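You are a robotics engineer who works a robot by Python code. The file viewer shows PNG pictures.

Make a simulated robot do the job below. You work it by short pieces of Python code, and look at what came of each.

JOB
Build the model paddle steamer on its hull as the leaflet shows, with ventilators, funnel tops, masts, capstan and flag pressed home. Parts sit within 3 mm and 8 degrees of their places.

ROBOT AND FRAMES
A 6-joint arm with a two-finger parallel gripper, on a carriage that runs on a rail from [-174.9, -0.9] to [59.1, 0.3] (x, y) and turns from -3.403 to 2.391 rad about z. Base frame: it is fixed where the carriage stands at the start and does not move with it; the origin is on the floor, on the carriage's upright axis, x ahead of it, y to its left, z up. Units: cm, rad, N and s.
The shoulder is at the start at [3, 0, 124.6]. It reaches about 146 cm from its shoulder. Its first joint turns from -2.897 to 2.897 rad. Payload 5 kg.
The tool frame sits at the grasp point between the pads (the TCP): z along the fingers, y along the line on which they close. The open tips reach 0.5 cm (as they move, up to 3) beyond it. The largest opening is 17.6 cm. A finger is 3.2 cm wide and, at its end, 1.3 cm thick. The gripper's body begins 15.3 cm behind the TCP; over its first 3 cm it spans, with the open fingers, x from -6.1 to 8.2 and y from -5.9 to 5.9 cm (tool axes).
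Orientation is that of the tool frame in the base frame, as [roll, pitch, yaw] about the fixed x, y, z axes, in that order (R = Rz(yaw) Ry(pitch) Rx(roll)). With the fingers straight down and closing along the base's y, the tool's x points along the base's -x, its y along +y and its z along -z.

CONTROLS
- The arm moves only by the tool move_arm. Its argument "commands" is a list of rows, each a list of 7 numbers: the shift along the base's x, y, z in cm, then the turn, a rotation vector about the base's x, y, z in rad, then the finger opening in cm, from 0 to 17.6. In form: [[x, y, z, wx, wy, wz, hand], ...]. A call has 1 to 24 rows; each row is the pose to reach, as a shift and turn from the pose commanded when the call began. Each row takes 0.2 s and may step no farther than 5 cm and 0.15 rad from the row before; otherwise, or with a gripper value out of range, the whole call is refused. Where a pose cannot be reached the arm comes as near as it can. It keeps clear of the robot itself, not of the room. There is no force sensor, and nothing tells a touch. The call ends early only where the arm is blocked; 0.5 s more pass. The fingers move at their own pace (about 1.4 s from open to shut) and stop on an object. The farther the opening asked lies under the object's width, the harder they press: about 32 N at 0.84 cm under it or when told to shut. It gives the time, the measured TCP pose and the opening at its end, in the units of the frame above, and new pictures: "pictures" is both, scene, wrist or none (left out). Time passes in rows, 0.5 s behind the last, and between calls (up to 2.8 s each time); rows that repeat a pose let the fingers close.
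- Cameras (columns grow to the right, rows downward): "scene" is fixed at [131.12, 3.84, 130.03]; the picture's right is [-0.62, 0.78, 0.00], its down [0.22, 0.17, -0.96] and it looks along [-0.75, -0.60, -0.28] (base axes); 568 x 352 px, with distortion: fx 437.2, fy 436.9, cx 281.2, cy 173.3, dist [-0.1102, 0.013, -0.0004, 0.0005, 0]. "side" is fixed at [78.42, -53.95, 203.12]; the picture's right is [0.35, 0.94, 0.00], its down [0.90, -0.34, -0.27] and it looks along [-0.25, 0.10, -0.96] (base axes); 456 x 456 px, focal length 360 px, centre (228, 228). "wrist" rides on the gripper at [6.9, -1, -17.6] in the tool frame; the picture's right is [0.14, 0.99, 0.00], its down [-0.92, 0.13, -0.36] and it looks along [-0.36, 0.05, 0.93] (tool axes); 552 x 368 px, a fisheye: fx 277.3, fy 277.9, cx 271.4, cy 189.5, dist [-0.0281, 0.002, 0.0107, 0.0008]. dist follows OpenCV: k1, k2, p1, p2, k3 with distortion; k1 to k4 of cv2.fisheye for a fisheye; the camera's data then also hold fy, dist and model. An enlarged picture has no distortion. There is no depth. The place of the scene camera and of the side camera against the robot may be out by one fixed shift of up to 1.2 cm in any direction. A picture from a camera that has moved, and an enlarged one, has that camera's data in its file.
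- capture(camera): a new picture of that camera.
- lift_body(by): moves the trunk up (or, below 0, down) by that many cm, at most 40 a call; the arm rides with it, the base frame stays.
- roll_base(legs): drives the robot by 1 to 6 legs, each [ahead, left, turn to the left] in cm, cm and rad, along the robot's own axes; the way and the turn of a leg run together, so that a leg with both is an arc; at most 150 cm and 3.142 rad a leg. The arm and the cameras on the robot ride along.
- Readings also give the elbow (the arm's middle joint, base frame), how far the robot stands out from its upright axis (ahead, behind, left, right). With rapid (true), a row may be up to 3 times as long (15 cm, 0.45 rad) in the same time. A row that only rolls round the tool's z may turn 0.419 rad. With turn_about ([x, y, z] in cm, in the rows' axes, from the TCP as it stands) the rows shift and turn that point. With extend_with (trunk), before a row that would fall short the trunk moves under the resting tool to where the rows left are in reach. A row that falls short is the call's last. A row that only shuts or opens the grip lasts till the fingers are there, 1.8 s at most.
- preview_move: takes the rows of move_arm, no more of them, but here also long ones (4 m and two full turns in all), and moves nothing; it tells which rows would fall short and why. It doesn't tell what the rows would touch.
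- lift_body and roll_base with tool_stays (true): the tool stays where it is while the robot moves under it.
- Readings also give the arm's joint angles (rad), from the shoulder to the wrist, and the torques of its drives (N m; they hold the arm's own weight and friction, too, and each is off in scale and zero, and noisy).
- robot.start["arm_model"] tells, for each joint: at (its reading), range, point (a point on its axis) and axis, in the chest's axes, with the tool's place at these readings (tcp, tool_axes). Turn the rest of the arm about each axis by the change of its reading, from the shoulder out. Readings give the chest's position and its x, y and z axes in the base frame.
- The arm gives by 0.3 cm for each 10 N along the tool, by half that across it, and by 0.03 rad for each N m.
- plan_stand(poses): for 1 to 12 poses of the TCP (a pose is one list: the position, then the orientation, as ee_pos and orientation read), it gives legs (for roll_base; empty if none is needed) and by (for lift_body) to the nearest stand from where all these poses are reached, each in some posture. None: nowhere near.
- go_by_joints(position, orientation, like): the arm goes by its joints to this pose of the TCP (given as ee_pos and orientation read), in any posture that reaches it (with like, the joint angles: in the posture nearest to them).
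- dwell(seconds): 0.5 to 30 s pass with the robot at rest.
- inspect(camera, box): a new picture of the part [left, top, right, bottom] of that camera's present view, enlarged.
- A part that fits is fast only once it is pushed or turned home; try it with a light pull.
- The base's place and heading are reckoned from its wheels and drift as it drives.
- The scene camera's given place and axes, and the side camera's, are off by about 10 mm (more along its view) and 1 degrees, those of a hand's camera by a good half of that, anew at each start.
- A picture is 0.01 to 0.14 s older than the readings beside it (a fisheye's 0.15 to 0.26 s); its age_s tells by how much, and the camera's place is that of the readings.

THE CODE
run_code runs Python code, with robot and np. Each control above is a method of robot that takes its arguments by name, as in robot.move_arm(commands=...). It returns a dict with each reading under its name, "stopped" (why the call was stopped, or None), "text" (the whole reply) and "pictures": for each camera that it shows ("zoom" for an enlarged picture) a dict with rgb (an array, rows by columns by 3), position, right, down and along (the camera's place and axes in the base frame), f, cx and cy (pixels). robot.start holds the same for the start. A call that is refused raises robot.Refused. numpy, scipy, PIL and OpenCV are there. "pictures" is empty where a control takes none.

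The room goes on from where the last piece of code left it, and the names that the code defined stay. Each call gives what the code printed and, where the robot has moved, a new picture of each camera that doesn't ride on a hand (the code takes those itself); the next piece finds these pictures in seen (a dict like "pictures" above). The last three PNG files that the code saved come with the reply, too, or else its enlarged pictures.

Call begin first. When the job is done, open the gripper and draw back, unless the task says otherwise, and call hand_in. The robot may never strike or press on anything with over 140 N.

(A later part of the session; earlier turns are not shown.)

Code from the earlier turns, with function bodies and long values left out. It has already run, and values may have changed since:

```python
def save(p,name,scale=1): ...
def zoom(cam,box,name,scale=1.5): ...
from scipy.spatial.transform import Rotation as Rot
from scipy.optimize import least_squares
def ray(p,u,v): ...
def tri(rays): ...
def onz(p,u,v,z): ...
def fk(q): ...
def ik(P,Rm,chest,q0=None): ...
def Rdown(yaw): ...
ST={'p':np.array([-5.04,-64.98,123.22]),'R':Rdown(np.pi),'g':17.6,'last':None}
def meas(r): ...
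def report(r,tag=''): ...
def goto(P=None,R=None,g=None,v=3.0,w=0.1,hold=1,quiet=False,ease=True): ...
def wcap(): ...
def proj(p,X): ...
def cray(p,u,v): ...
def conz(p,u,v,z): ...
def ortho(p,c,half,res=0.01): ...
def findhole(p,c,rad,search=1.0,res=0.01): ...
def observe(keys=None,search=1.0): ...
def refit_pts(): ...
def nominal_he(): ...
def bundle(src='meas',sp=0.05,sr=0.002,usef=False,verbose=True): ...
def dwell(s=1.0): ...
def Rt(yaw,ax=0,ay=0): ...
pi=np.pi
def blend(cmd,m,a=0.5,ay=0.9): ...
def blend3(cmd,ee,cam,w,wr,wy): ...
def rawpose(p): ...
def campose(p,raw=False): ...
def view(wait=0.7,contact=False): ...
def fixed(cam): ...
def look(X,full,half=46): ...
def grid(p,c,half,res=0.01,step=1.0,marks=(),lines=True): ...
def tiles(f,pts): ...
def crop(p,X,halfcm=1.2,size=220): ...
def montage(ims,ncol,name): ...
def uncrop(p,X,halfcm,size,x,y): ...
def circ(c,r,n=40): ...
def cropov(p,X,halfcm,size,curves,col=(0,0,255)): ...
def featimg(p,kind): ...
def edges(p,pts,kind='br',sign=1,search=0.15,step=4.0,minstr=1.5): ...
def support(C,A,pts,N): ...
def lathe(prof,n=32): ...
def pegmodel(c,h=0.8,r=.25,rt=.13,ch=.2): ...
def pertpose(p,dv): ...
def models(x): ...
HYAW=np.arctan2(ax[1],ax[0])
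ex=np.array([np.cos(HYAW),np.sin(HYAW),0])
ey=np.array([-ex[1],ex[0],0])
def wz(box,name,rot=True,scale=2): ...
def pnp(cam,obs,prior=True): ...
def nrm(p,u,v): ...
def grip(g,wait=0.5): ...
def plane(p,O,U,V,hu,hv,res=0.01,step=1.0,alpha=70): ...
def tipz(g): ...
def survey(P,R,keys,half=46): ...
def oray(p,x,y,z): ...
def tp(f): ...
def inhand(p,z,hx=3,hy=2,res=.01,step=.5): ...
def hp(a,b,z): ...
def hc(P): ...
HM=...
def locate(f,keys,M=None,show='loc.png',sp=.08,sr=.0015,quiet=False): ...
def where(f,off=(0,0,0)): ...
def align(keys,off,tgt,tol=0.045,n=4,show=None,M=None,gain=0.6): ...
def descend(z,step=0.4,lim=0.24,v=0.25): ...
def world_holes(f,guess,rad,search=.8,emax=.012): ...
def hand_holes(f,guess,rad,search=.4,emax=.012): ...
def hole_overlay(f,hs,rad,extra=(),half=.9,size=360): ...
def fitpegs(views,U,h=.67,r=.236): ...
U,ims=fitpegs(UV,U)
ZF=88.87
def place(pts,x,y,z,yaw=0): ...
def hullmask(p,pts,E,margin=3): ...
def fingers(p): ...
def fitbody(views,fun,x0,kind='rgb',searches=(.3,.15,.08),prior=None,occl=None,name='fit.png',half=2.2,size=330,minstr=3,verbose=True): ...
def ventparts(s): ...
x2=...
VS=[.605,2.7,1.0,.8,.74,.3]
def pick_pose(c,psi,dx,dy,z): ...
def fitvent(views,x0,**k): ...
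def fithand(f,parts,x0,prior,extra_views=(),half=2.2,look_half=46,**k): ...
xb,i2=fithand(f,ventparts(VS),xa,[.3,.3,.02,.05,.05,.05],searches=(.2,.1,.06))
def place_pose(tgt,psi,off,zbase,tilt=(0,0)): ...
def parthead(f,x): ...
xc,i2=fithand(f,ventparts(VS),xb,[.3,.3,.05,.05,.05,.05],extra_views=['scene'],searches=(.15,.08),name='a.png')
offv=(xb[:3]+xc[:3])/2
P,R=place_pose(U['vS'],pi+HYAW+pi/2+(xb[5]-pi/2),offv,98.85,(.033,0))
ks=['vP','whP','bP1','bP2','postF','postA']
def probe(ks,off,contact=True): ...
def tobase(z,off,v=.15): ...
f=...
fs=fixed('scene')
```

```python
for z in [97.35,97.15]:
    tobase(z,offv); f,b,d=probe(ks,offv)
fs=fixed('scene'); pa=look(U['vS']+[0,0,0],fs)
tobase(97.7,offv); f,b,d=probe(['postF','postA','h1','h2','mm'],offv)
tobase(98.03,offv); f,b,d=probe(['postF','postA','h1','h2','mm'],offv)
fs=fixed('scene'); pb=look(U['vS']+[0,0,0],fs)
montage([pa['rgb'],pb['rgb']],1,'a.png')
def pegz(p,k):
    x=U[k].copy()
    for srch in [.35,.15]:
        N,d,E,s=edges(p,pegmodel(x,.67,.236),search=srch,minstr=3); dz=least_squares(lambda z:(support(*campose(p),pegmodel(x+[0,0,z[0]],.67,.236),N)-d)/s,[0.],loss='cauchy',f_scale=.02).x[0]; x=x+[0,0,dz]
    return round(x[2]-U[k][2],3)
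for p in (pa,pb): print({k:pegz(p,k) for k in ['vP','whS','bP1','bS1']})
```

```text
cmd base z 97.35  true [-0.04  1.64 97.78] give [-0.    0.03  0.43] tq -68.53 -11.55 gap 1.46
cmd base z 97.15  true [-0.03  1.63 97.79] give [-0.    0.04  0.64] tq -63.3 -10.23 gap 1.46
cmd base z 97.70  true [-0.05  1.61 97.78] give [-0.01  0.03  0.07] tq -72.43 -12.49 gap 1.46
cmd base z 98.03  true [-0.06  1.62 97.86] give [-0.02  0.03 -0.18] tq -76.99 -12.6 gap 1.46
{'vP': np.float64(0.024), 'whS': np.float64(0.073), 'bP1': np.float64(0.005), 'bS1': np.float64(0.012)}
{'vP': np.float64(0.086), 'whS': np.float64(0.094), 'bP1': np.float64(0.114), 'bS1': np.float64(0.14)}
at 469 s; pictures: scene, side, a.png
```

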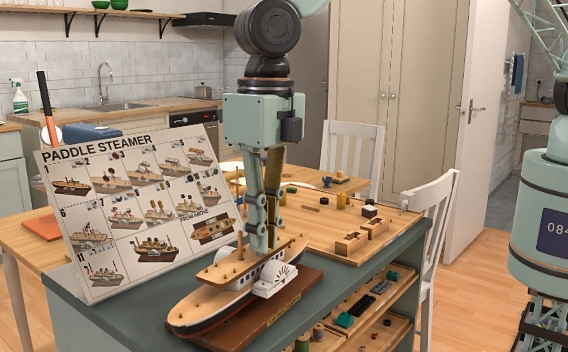

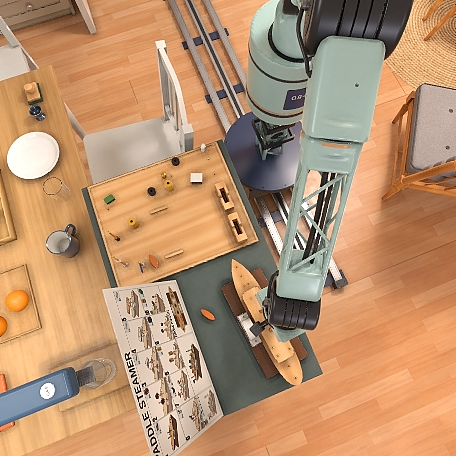

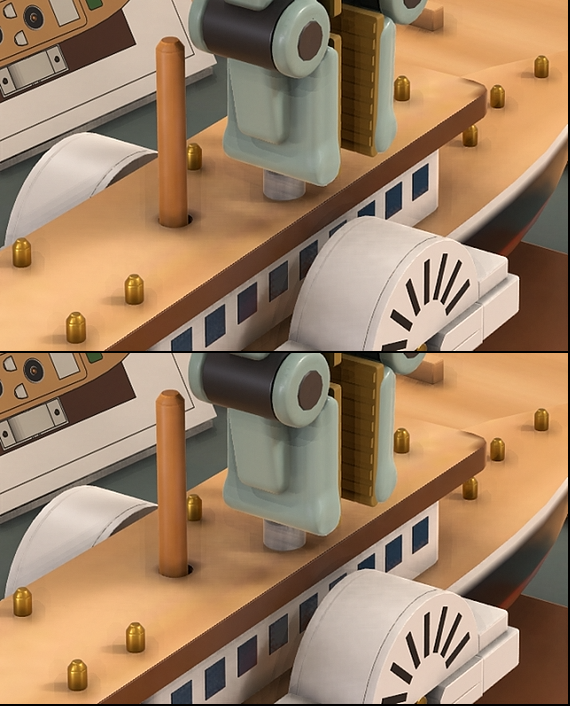

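```python
tobase(97.65,offv); f,b,d=probe(ks,offv); tobase(97.76,offv)
grip(2.4,.5); goto(ST['p']+[0,0,2.5],v=.6); goto(ST['p']+[0,0,7],v=1.5)
f=view(); locate(f,['h1','h2','mm','fl','fm','postF','postA'],show=None)
fs=fixed('scene'); vs=[look(U['vS']+[0,0,1],f),look(U['vS']+[0,0,1],fs)]
x,ims=fitbody(vs,lambda x:[place(m,x[0],x[1],x[2],x[3]) for m in ventparts(VS)],[U['vS'][0],U['vS'][1],97.76,pi+HYAW],name='a.png',size=450); print(hc(x[:3]),np.degrees(x[3]-HYAW))
```

```text
cmd base z 97.65  true [-0.04  1.63 97.78] give [0.   0.03 0.13] tq -72.93 -11.82 gap 1.46
 t 473.8 pos [ 80.91 -40.75 104.56] err [-0.08  0.06  0.15] rot [ 1.  3. -1.] gap 2.35 stop None
 t 475.6 pos [ 81.14 -40.73 111.54] err [0.15 0.08 0.13] rot [-0.  3. -1.] gap 2.35 stop None
locate shift [0.033 0.055 0.064] [-0.9 -0.3 -0.1] {'h1': (19, 0.009), 'h2': (19, 0.006), 'mm': (19, 0.006), 'fl': (18, 0.003), 'fm': (18, 0.004), 'postF': (65, 0.012), 'postA': (61, 0.008)}
fit [ 81.388 -41.582  97.807   3.271] n 203 med res 0.016
[ 0.001  1.638 97.807] 181.09332291951827
at 476 s; pictures: scene, side, a.png
```

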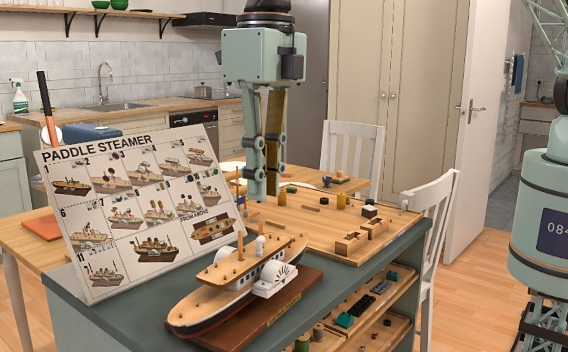

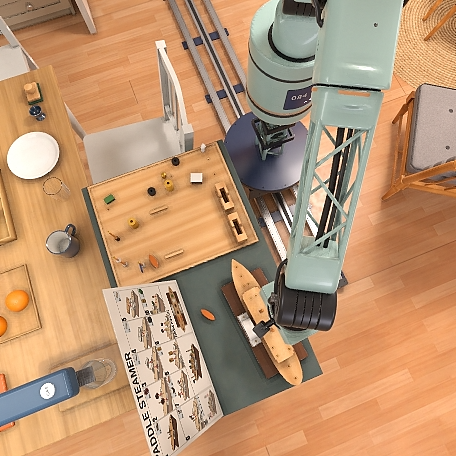

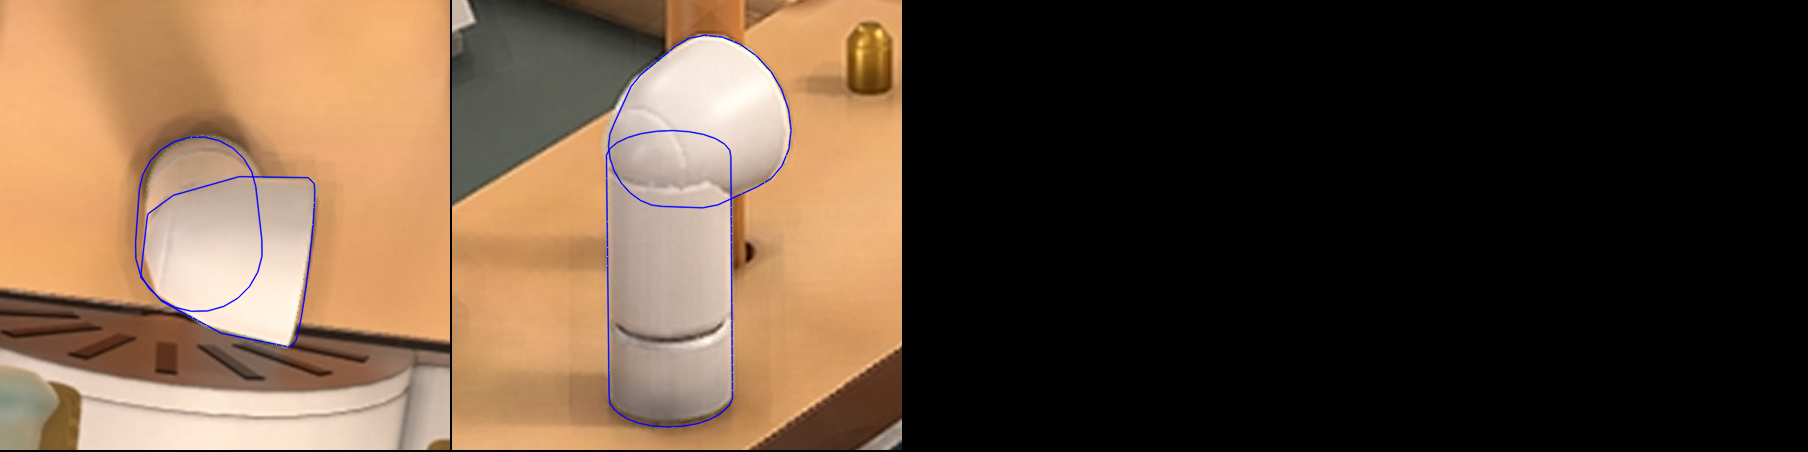

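```python
P2,R2=pick_pose(x2,x2[2]-pi/2,.85,.2,93.0)
for z in [93,97,104]: print(ik(np.r_[P2[:2],z],R2,np.array([0,0,109.6]),[1.2,.5,0,2.4,0,0.3,1.2]))
goto([60,-50,116],Rt(pi),3.2); goto([42,-52,124],R2); report(dwell(.6))
r=robot.lift_body(by=-15); print(r['text']); ST['p'][2]-=15; report(dwell(1))
def prev(Ps,R):
    rows=[[float(v) for v in np.r_[np.array(P)-ST['p'],Rot.from_matrix(R@ST['R'].T).as_rotvec(),ST['g']]] for P in Ps]; print(robot.preview_move(commands=rows)['text'])
prev([P2+[0,0,11],P2+[0,0,4],P2],R2)
```

```text
(array([1.179, 0.331, 0.   , 2.492, 0.   , 0.319, 1.277]), np.float64(1.1116544605721536e-12))
(array([1.179, 0.257, 0.   , 2.459, 0.   , 0.426, 1.277]), np.float64(2.1550008735412408e-11))
(array([ 1.179,  0.143,  0.   ,  2.387, -0.   ,  0.611,  1.277]), np.float64(2.38606506939463e-14))
 t 480.5 pos [ 59.91 -50.   116.18] err [-0.09  0.    0.18] rot [-2. -2.  1.] gap 3.14 stop None
 t 486.8 pos [ 41.92 -52.   123.97] err [-0.08  0.   -0.03] rot [-4.  2.  2.] gap 3.14 stop None
 t 487.4 pos [ 41.92 -52.01 123.98] err [-0.08 -0.01 -0.02] rot [-4.  2.  2.] gap 3.14 stop None
t: 489.8
ee_pos: [41.96, -52.13, 109.08]
orientation: [3.14, 0.004, 0.69]
finger_gap: 3.14
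joint angles: [0.927, 0.344, 0.0, 1.93, -0.005, 0.867, 1.529]
joint torques: [-1.31, -48.69, -0.36, -15.28, 0.22, -1.16, 0.15]
elbow: [18.75, -20.86, 169.06]
trunk travel left (down, up): [-6.3, 28.7]
robot x, y, heading: [-0.09, -0.34, -0.001]
stands out: [82.1, 198.0, 34.8, 59.1]
chest position: [-0.05, -0.05, 109.73]
chest axes: [[1.0, 0.0, 0.0], [0.0, 1.0, 0.0001], [0.0, -0.0001, 1.0]]
 t 490.8 pos [ 41.95 -52.11 109.05] err [-0.05 -0.11  0.05] rot [-4.  2.  2.] gap 3.14 stop None
every row is in reach
at 491 s; pictures: scene, side
```

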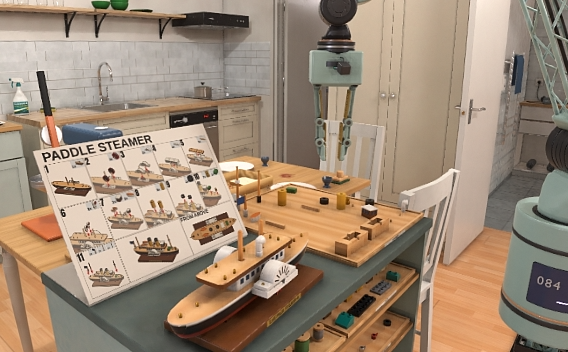

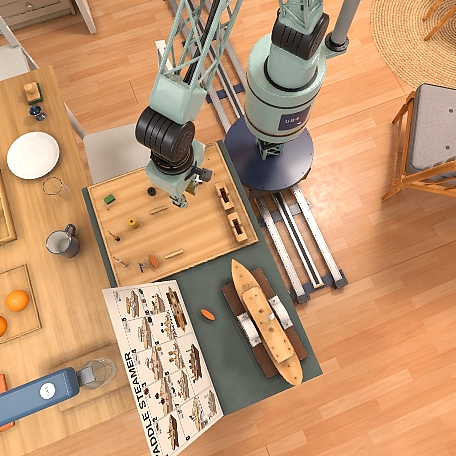

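```python
ST['p']=ST['p']+[-.02,-.05,.12]
goto([30,-46,106]); goto(P2+[0,0,10],v=2); goto(P2+[0,0,5],v=1.5)
f=view(); p=look([x2[0],x2[1],90.5],f); xv,i1=fitvent([p],x2,prior=[1,1,.03],name=None); assert np.linalg.norm(xv[:2]-x2[:2])<.35
P,R=pick_pose(xv,xv[2]-pi/2,.85,.15,96); goto(P,R,v=1); descend(93.0,step=1,v=.5,lim=.3)
f=view(); p=look([x2[0],x2[1],90.5],f); xv,i2=fitvent([p],xv,prior=[1,1,.03],name=None); Pt,Rt_=f['tool']; print(Rt_.T@(np.array([xv[0],xv[1],ZF])-Pt))
montage(i1+i2,2,'a.png'); save(p,'b.png'); fs=fixed('scene'); save(look([x2[0],x2[1],91.5],fs),'c.png',1.5)
```

```text
t 492.8 pos [ 30.   -46.01 105.97] err [ 0.   -0.01 -0.03] rot [-5.  1.  2.] gap 3.14 stop None
 t 494.8 pos [ 19.87 -40.96 102.93] err [-0.09  0.08 -0.07] rot [-4. -1.  4.] gap 3.14 stop None
 t 496.6 pos [ 19.92 -41.16  97.97] err [-0.04 -0.12 -0.03] rot [-4.  2.  2.] gap 3.14 stop None
fit [ 20.816 -40.729   2.276] n 122 med res 0.02
 t 498.8 pos [ 20.04 -41.04  95.84] err [-0.03  0.13 -0.16] rot [-1.  3. -1.] gap 3.14 stop None
down 95.00:(0.11 -0.00 -0.25) 94.00:(-0.07 -0.00 -0.08) 93.00:(-0.01 -0.00 -0.07)
fit [ 20.816 -40.672   2.281] n 160 med res 0.02
[0.886 0.119 4.089]
at 502 s; pictures: scene, side, a.png, b.png, c.png
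```

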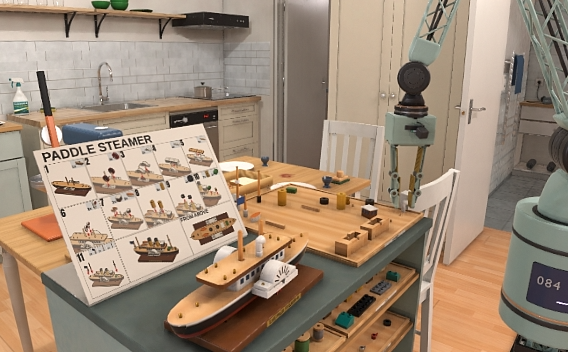

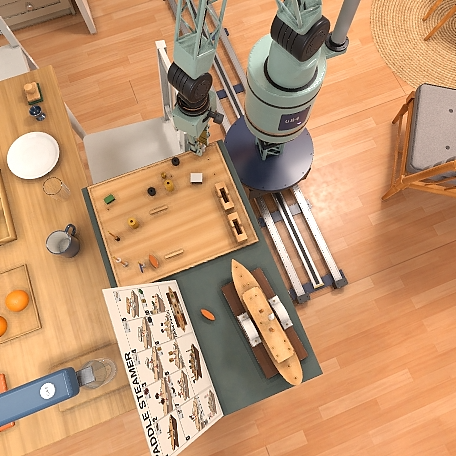

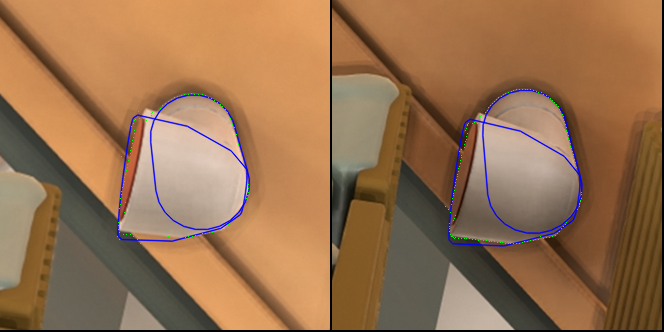

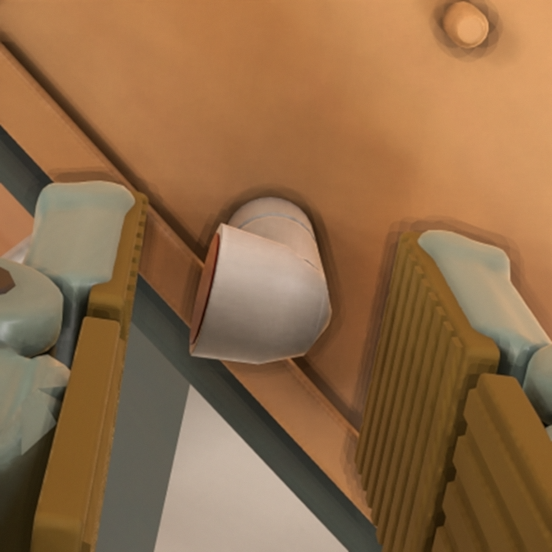

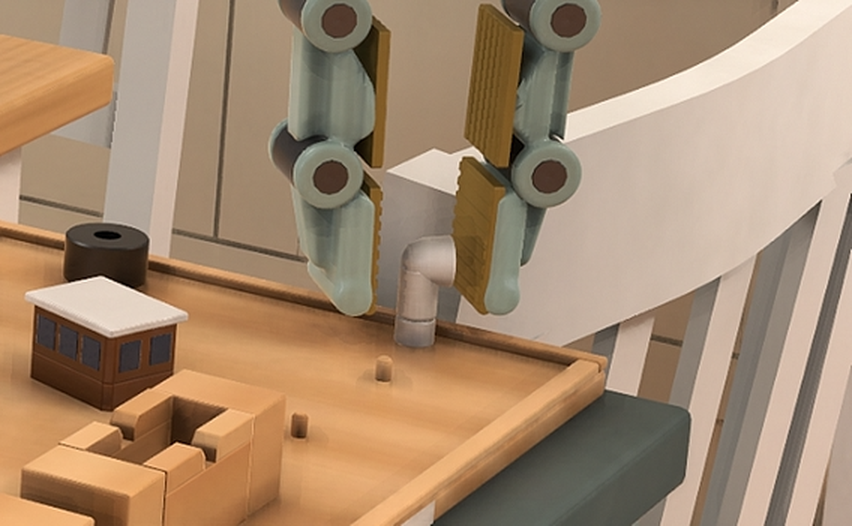

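```python
ST['p']=ST['p']+[0,.02,-.11]; goto(ST['p']+[0,0,.1],quiet=True)
grip(2.2,0); grip(1.75,0); r=grip(1.3,.5); report(r); r=grip(0.7,.5); report(r)
f=view(0); zb=f['tool'][0][2]-ZF; print(zb)
xa,i1=fithand(f,ventparts(VS),[.88,.14,zb,0.04,0,-pi/2],[.3,.3,.02,.05,.05,.1],searches=(.2,.1,.06),name=None)
goto(ST['p']+[0,0,1.5],v=.5); goto(ST['p']+[0,0,6],v=2)
f=view(); xb,i2=fithand(f,ventparts(VS),xa,[.3,.3,.02,.05,.05,.1],extra_views=['scene'],searches=(.2,.1,.06),name=None)
montage(i1+i2,3,'a.png'); P,R=f['tool']; save(look(P+R@[0,0,3],f),'b.png',1.5)
```

```text
t 505.3 pos [ 20.06 -41.16  92.94] err [-0.01 -0.01 -0.05] rot [-1.  3.  1.] gap 1.53 stop None
 t 506.6 pos [ 20.06 -41.16  92.94] err [-0.01 -0.01 -0.05] rot [-1.  3.  1.] gap 1.52 stop None
4.1003620328278885
fit [ 0.906  0.086  4.101  0.047  0.008 -1.472] n 69 med res 0.003
 t 507.9 pos [ 20.08 -41.17  94.52] err [ 0.01 -0.02  0.03] rot [-1.  3.  1.] gap 1.52 stop None
 t 509.6 pos [ 20.01 -41.   100.41] err [-0.06  0.15 -0.08] rot [-1.  3.  1.] gap 1.52 stop None
fit [ 0.919  0.088  4.083 -0.019  0.034 -1.432] n 94 med res 0.008
at 510 s; pictures: scene, side, a.png, b.png
```

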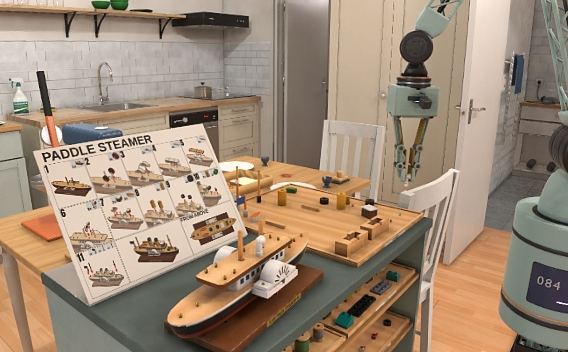

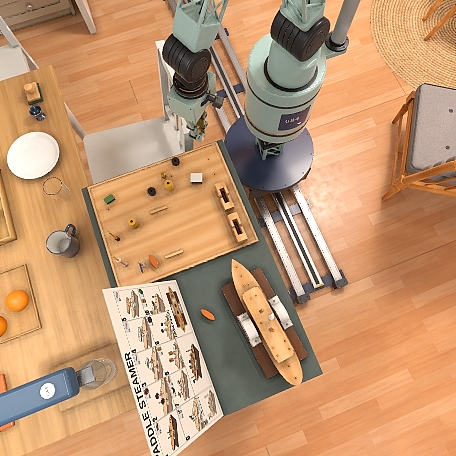

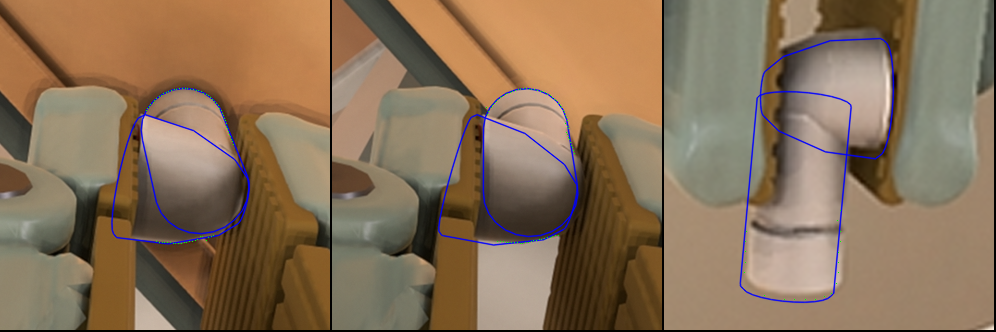

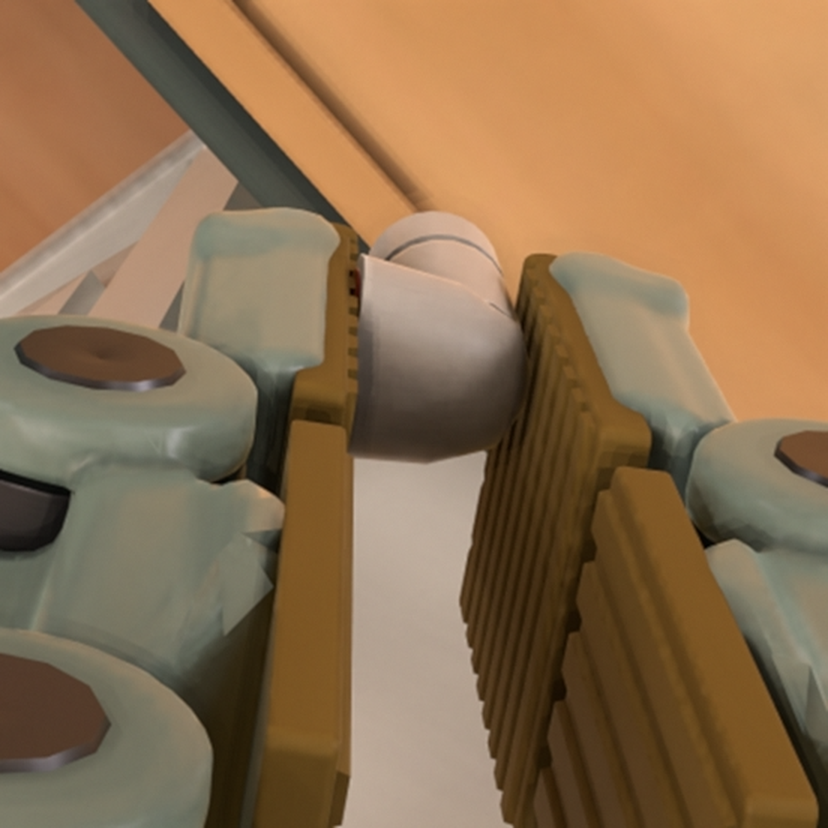

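```python
goto([22,-43,107],v=2); goto([42,-52,109]); report(dwell(.6))
r=robot.lift_body(by=15); print(r['chest position']); ST['p'][2]+=15; report(dwell(1))
psi=HYAW+pi/2+(xa[5]+pi/2)
P,R=place_pose(U['vP'],psi,xa[:3],98.85,(-.033,0))
goto([60,-50,114],R); goto([P[0],P[1],111]); goto([P[0],P[1],107],v=1.5)
ks=['whP','whS','bS1','bS2','bP1','postF','postA']
f=view(); locate(f,ks); where(f,xa[:3]); parthead(f,xa); print(hc(U['vP']))
xc,i2=fithand(f,ventparts(VS),xa,[.3,.3,.05,.05,.05,.1],extra_views=['scene'],searches=(.15,.08),name='a.png',size=450)
save(f,'b.png',1.5)
```

```text
t 512.0 pos [ 22.06 -42.87 106.98] err [ 0.06  0.13 -0.02] rot [-1.  3.  1.] gap 1.52 stop None
 t 514.5 pos [ 41.84 -52.   108.91] err [-0.16  0.   -0.09] rot [-3. -2.  0.] gap 1.52 stop None
 t 515.1 pos [ 41.84 -52.02 108.92] err [-0.16 -0.02 -0.08] rot [-3. -2.  0.] gap 1.52 stop None
[-0.04, 0.12, 124.66]
 t 518.5 pos [ 41.83 -52.03 123.85] err [-0.17 -0.03 -0.15] rot [-3. -2.  0.] gap 1.52 stop None
 t 521.6 pos [ 59.84 -50.11 113.96] err [-0.16 -0.11 -0.04] rot [ 1.  1. -2.] gap 1.52 stop None
 t 523.9 pos [ 81.62 -45.77 110.94] err [-0.05 -0.07 -0.06] rot [ 0.  4. -2.] gap 1.52 stop None
 t 525.3 pos [ 81.63 -45.78 106.87] err [-0.04 -0.08 -0.13] rot [ 2.  3. -3.] gap 1.52 stop None
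locate shift [-0.02  -0.018  0.02 ] [ 3.7 -1.3 -6.6] {'whP': (26, 0.006), 'whS': (25, 0.004), 'bS1': (25, 0.007), 'bS2': (24, 0.004), 'bP1': (26, 0.005), 'postF': (74, 0.043), 'postA': (91, 0.014)}
hull coords [ -0.052  -1.606 102.786] rot(ex,ey,z) mrad [   30.3   -22.1 -1480.7]
part heading rel. hull (deg) 179.5 lean ex,ey (deg) [ 0.8 -0.6]
[-0.042 -1.561 98.447]
fit [ 0.922  0.082  4.051  0.047  0.008 -1.422] n 104 med res 0.007
at 526 s; pictures: scene, side, loc.png, a.png, b.png
```

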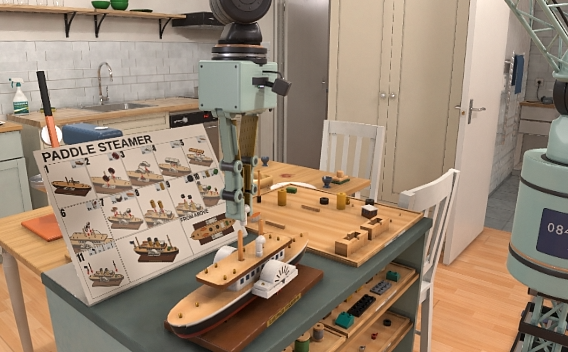

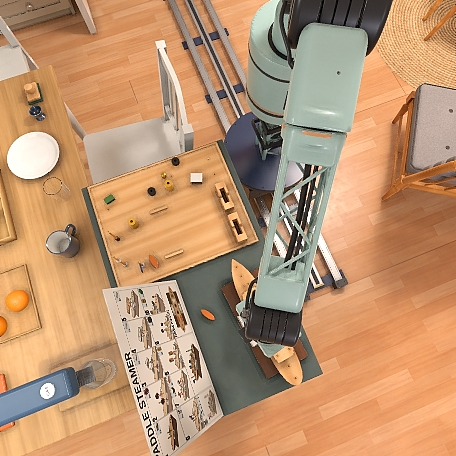

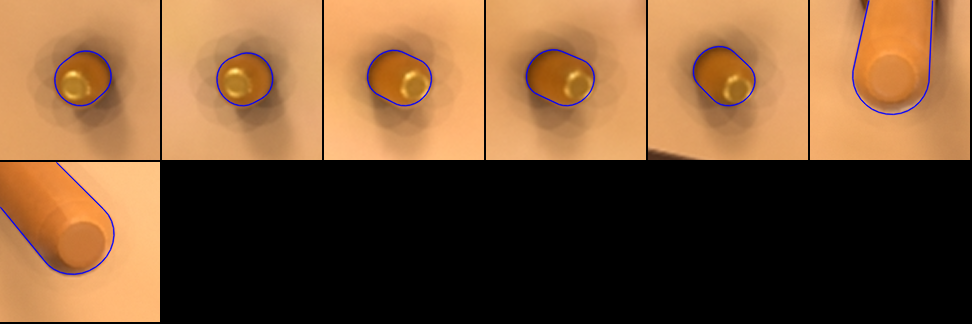

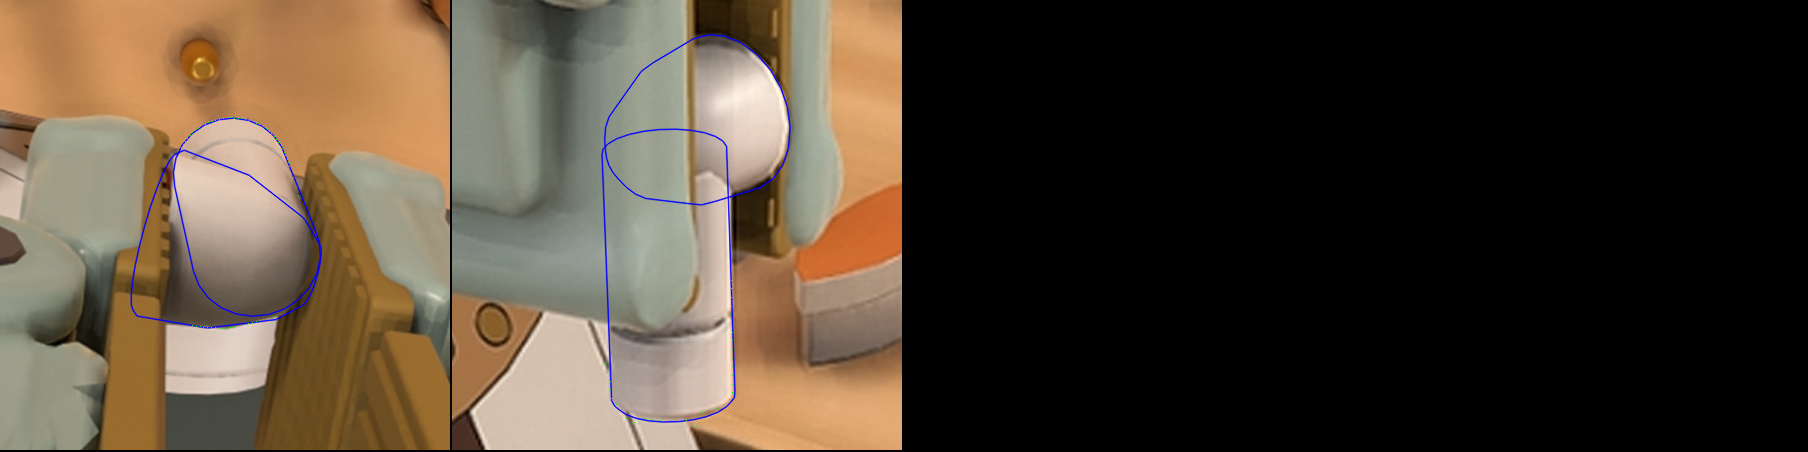

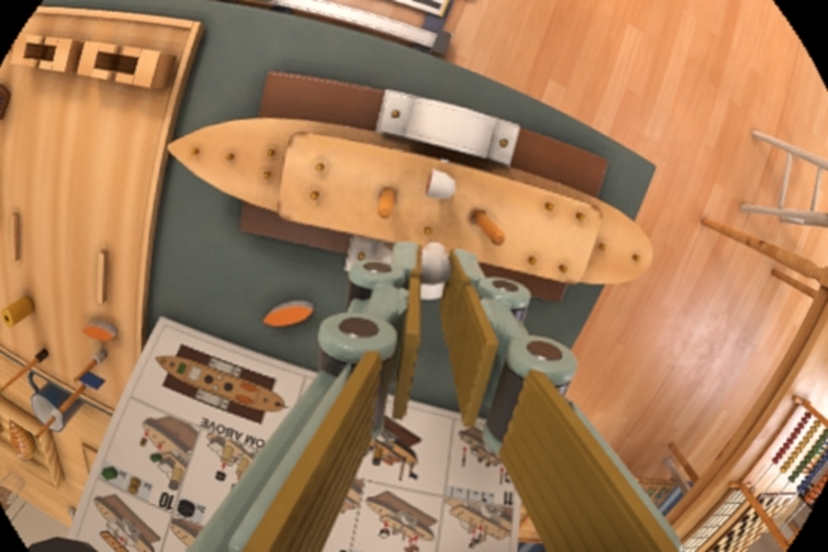

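```python
goto(ST['p']+[0,0,4],v=1.5)
Pq,Rq=place_pose([46,-50],pi/2,(xa[:3]+xc[:3])/2,ZF+.02,(-.04,0))
goto([50,-50,109],Rq); goto(Pq+[0,0,3],v=2); descend(Pq[2],step=.75,v=.3); report(dwell(.6))
grip(1.9,.5); grip(3.2,.5); goto(ST['p']+[0,0,4],Rdown(pi/2),v=.8); goto([44,-56.5,100],g=6)
f=view(); fs=fixed('scene'); p=look([46,-50,91],f); grid(p,[46,-50,91.57],1.6,.005,.5).save('a.png')
xv,_=fitvent([p,look([46,-50,91],fs)],[46,-50,pi+.12],name='b.png',size=450)
```

```text
t 527.3 pos [ 81.52 -45.67 110.93] err [-0.15  0.03 -0.07] rot [ 0.  3. -3.] gap 1.52 stop None
 t 530.3 pos [ 49.85 -49.98 108.92] err [-0.15  0.02 -0.08] rot [ 2. -3.  0.] gap 1.52 stop None
 t 532.8 pos [ 45.62 -50.91  95.91] err [-0.13  0.   -0.05] rot [1. 1. 2.] gap 1.52 stop None
down 95.21:(-0.15 -0.01 -0.11) 94.46:(-0.18 -0.01 -0.02) 93.71:(-0.18 -0.01 -0.04) 92.96:(-0.14 -0.04 -0.07)
 t 537.0 pos [ 45.62 -50.96  92.85] err [-0.13 -0.05 -0.11] rot [1. 1. 0.] gap 1.52 stop None
 t 542.0 pos [ 45.53 -50.89  96.9 ] err [-0.22  0.02 -0.06] rot [ 0. -0.  1.] gap 3.13 stop None
 t 543.6 pos [ 43.92 -56.49  99.91] err [-0.08  0.01 -0.09] rot [ 0. -0.  1.] gap 5.94 stop None
fit [ 46.079 -49.853   3.313] n 145 med res 0.026
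at 544 s; pictures: scene, side, a.png, b.png
```

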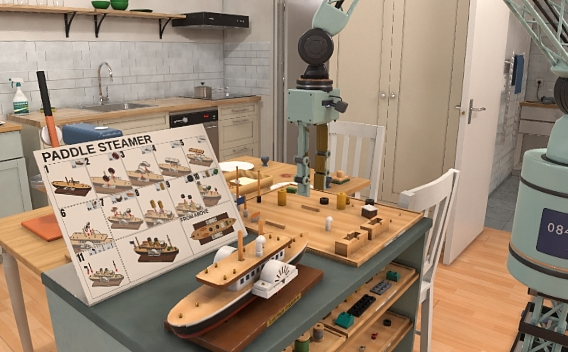

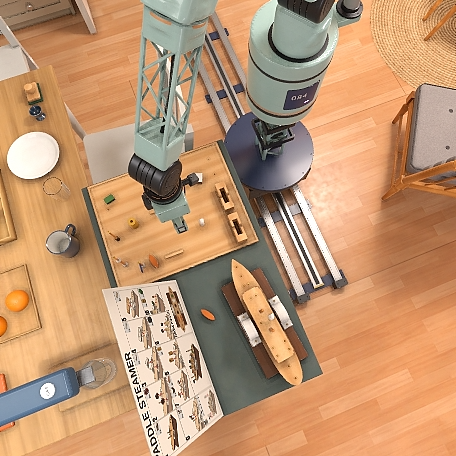

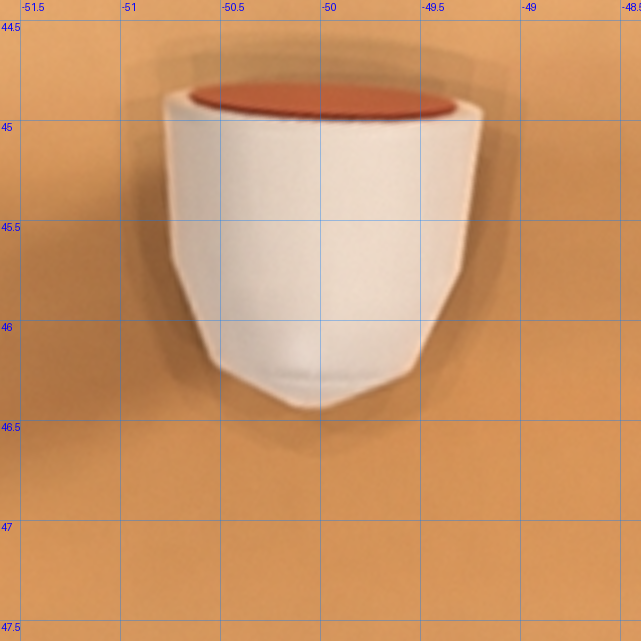

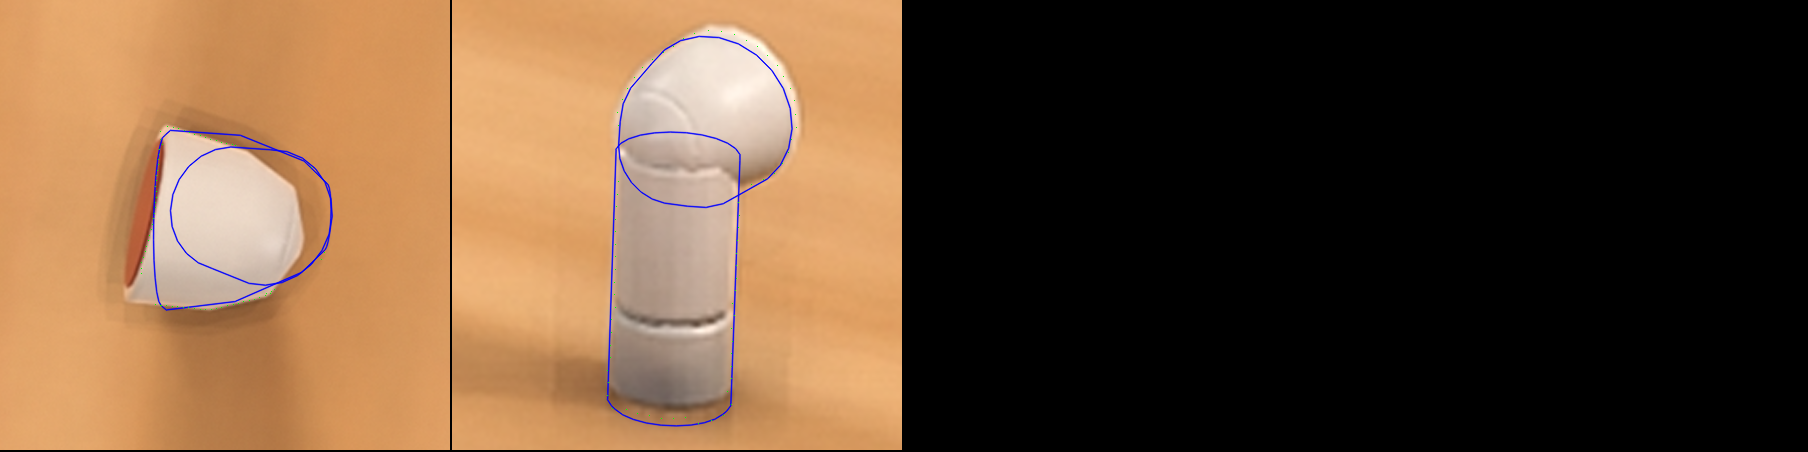

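```python
ST['p']=ST['p']+[-.13,0,-.06]
def ventparts(s=None):
    head=lathe([(.1,-.58),(.5,-.37),(.72,.13),(.8,.93),(.65,.97)],24)[:,[2,0,1]]+[0,0,2.7]
    return [lathe([(.56,0),(.6,.04),(.58,2.6)],24),head]
xv,i0=fitvent([p,look([46,-50,91],fs)],[45.87,-50.02,pi-.05],name=None,searches=(.15,.08))
P,R=pick_pose(xv,xv[2]-pi/2,.9,.15,96); goto(P+[0,0,2],R,3.2,v=1.5); goto(P,v=1); descend(93.0,step=1,v=.5,lim=.3)
f=view(); p=look([xv[0],xv[1],90.5],f); xv,i1=fitvent([p],xv,prior=[1,1,.02],name=None,searches=(.2,.1,.06)); Pt,Rt_=f['tool']; o=Rt_.T@(np.array([xv[0],xv[1],ZF])-Pt); print(o); assert abs(o[1]-.15)<.2
grip(2.2,0); grip(1.75,0); r=grip(1.3,.5); report(r); r=grip(0.7,.5); report(r)
f=view(0); zb=f['tool'][0][2]-ZF
goto(ST['p']+[0,0,1.5],v=.5); goto(ST['p']+[0,0,6],v=2)
f=view(); xa,i2=fithand(f,ventparts(),[o[0],.12,zb,0.04,0,-pi/2],[.3,.3,.02,.05,.05,.05],searches=(.2,.1,.06),name=None)
montage(i0+i1+i2,4,'a.png')
```

```text
fit [ 45.847 -50.016   3.119] n 177 med res 0.012
 t 545.9 pos [ 45.69 -50.85  97.91] err [ 0.01  0.06 -0.09] rot [-5.  1.  4.] gap 3.18 stop None
 t 546.7 pos [ 45.74 -51.05  96.04] err [ 0.06 -0.14  0.04] rot [-2.  2. -5.] gap 3.18 stop None
down 95.00:(-0.03 -0.16 0.00) 94.00:(-0.06 -0.11 0.05) 93.00:(-0.14 -0.11 -0.08)
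fit [ 45.786 -50.037   3.107] n 157 med res 0.007
[0.962 0.15  4.074]
 t 552.5 pos [ 45.54 -51.03  92.91] err [-0.14 -0.12 -0.09] rot [-2.  2. -3.] gap 1.48 stop None
 t 553.8 pos [ 45.54 -51.03  92.91] err [-0.14 -0.12 -0.09] rot [-2.  2. -3.] gap 1.48 stop None
 t 555.1 pos [ 45.59 -50.9   94.41] err [-0.09  0.01 -0.09] rot [-3.  2. -3.] gap 1.48 stop None
 t 556.5 pos [ 45.51 -50.94 100.58] err [-0.17 -0.03  0.08] rot [-2.  2. -5.] gap 1.48 stop None
fit [ 0.957  0.109  4.079  0.032 -0.01  -1.567] n 66 med res 0.002
at 557 s; pictures: scene, side, a.png
```

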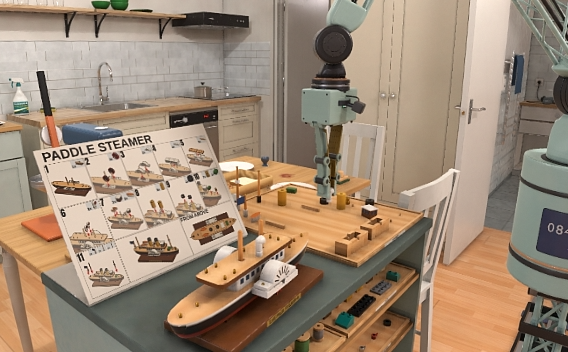

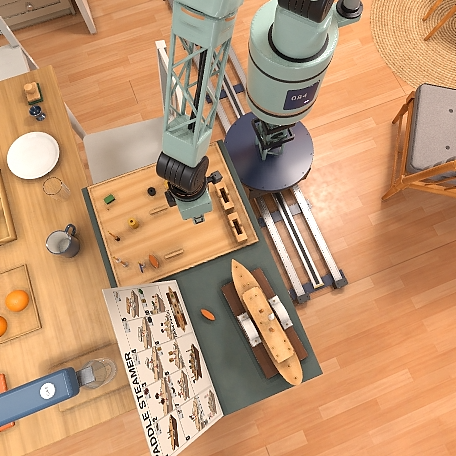

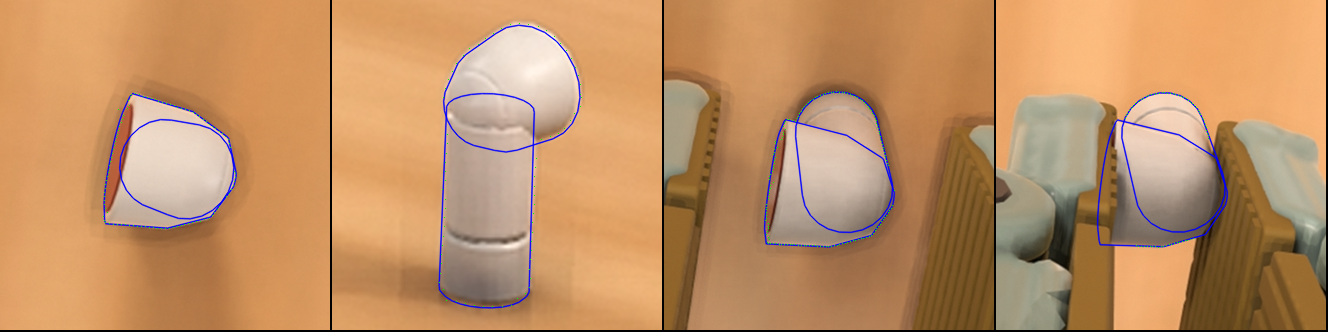

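```python
UN={'whP':(-7.42,-.9),'whS':(-7.42,.9),'vP':(0,-1.6),'vS':(0,1.6),'bP1':(7.31,-1.9),'bP2':(9.71,-1.9),'bS1':(7.31,1.9),'bS2':(9.71,1.9)}
DK=np.array([-.04,.035,0.002,98.44])
def deckpt(a,b,d,z=None):
    c,s=np.cos(d[2]),np.sin(d[2]); return hp(d[0]+c*a-s*b,d[1]+s*a+c*b,d[3] if z is None else z)
def refit_deck(f,keys,fixz=True):
    global DK
    T={k:look(U[k],f) for k in keys}; T={k:v for k,v in T.items() if v is not None}; x=DK.copy()
    for srch in [.2,.08]:
        ob=[(k,p)+edges(p,pegmodel(deckpt(*UN[k],x),.67,.236),search=srch,minstr=3) for k,p in T.items()]; ob=[o for o in ob if len(o[2])>8]
        def fr(x): return np.r_[np.concatenate([(support(*campose(p),pegmodel(deckpt(*UN[k],x),.67,.236),N)-d)/s for k,p,N,d,E,s in ob]),(x[3]-98.44)*(1 if fixz else 0)]
        s_=least_squares(fr,x,loss='cauchy',f_scale=.02,x_scale=[.02,.02,.002,.02]); x=s_.x
    DK=x; print('deck',x.round(4),'res',np.median(abs(s_.fun)).round(3),[o[0] for o in ob])
    for k in UN: U[k]=deckpt(*UN[k],x); HM[k]=pegmodel(U[k],.67,.236)
psi=HYAW+pi/2+(xa[5]+pi/2)
P,R=place_pose(U['vP'],psi,xa[:3],98.85,(-.03,0))
goto([48,-50,110],R,v=2.5); goto([P[0],P[1],111]); goto([P[0],P[1],107],v=1.5)
f=view(); locate(f,['h1','h2','fm','cap','mm','fl','postF','postA']); refit_deck(f,['whP','whS','bS1','bS2','bP1','bP2','vP']); where(f,xa[:3]); parthead(f,xa); print(hc(U['vP']))
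```

```text
t 559.0 pos [ 48.02 -50.13 110.05] err [ 0.02 -0.13  0.05] rot [-3.  2. -0.] gap 1.48 stop None
 t 562.3 pos [ 81.54 -45.87 111.02] err [-0.04 -0.13  0.02] rot [-4.  2. -0.] gap 1.48 stop None
 t 563.8 pos [ 81.54 -45.66 107.08] err [-0.04  0.08  0.08] rot [-3.  0. -0.] gap 1.48 stop None
locate shift [ 0.106 -0.051  0.022] [1.  0.3 0.8] {'h1': (22, 0.003), 'h2': (22, 0.007), 'fm': (21, 0.004), 'cap': (20, 0.004), 'mm': (20, 0.006), 'fl': (19, 0.005), 'postF': (75, 0.039), 'postA': (88, 0.019)}
deck [-0.048  0.002  0.009 98.43 ] res 0.005 ['whP', 'whS', 'bS1', 'bS2', 'bP1', 'bP2', 'vP']
hull coords [  0.016  -1.606 102.967] rot(ex,ey,z) mrad [   21.6   -23.  -1567.1]
part heading rel. hull (deg) 180.0 lean ex,ey (deg) [0.2 0.6]
[-0.034 -1.598 98.43 ]
at 565 s; pictures: scene, side, loc.png
```

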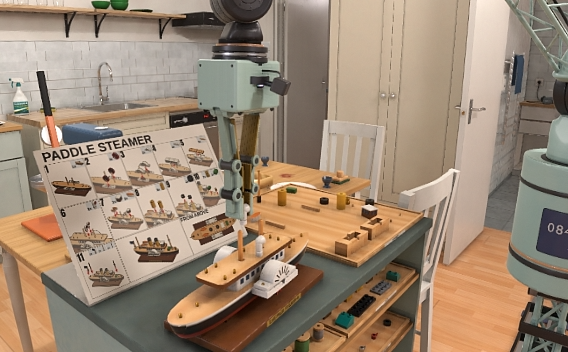

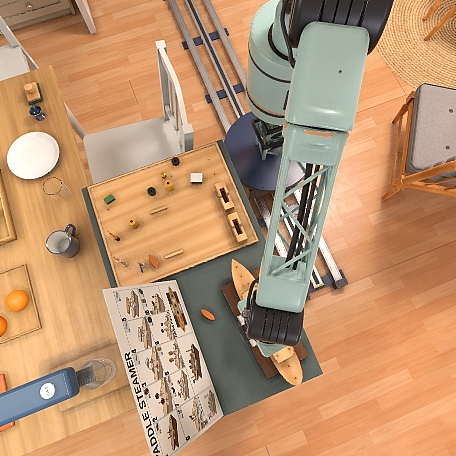

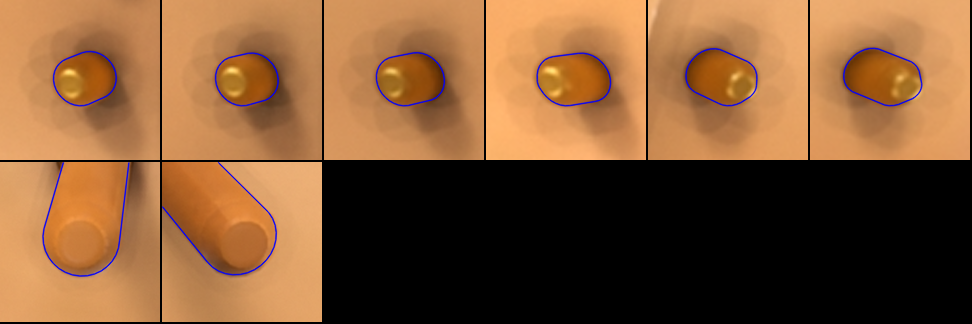

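```python
offv=xa[:3].copy(); ks=['whP','whS','bS1','bS2','bP1','bP2']
descend(P[2],step=1,v=.5)
f=align(ks,offv,hc(U['vP'])[:2])
fs=fixed('scene'); save(look(U['vP']+[0,0,1.5],fs),'a.png',1.5)
for z in [98.4,98.1,97.85,97.6,97.35,97.1]:
    tobase(z,offv); f,b,d=probe(ks,offv)
    if d[2]>.3 and b[2]>98.0: print('stuck high'); break
xd,i2=fithand(f,ventparts(),xa,[.3,.3,.1,.05,.05,.05],searches=(.15,.08),name=None)
fs=fixed('scene'); pa=look(U['vS'],fs); save(pa,'b.png',1.5)
```

```text
down 106.00:(-0.08 0.06 -0.06) 105.00:(0.10 0.00 0.02) 104.00:(0.10 -0.03 -0.06) 103.00:(-0.01 0.00 -0.04) 102.92:(-0.01 -0.05 -0.03)
locate shift [ 0.031 -0.043  0.033] [ 0.2  0.6 -0.2] {'whP': (30, 0.003), 'whS': (30, 0.004), 'bS1': (28, 0.007), 'bS2': (27, 0.008), 'bP1': (29, 0.006), 'bP2': (28, 0.007)}
hull coords [-0.076 -1.628 98.863] rot(ex,ey,z) mrad [   21.4   -23.  -1567.2]
hull coords [-0.077 -1.631 98.86 ] rot(ex,ey,z) mrad [   21.7   -22.7 -1567.3]
hull coords [-0.077 -1.628 98.859] rot(ex,ey,z) mrad [   21.7   -22.7 -1567.2]
hull coords [ 0.006 -1.579 98.849] rot(ex,ey,z) mrad [   21.1   -22.8 -1567. ]
cmd base z 98.40  true [ 0.04 -1.62 98.38] give [ 0.01 -0.12 -0.02] tq -77.66 -15.5 gap 1.48
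cmd base z 98.10  true [ 0.01 -1.61 98.12] give [-0.01 -0.11  0.03] tq -78.21 -14.91 gap 1.48
cmd base z 97.85  true [-0.04 -1.6  97.78] give [-0.04 -0.1  -0.07] tq -78.12 -16.0 gap 1.48
cmd base z 97.60  true [-0.03 -1.6  97.8 ] give [-0.05 -0.1   0.2 ] tq -75.31 -12.33 gap 1.48
cmd base z 97.35  true [-0.03 -1.6  97.81] give [-0.06 -0.09  0.46] tq -67.73 -12.16 gap 1.48
cmd base z 97.10  true [-0.02 -1.6  97.8 ] give [-0.06 -0.1   0.7 ] tq -63.28 -8.85 gap 1.48
fit [ 0.956  0.084  4.081  0.034 -0.003 -1.58 ] n 69 med res 0.002
at 581 s; pictures: scene, side, a.png, b.png
```

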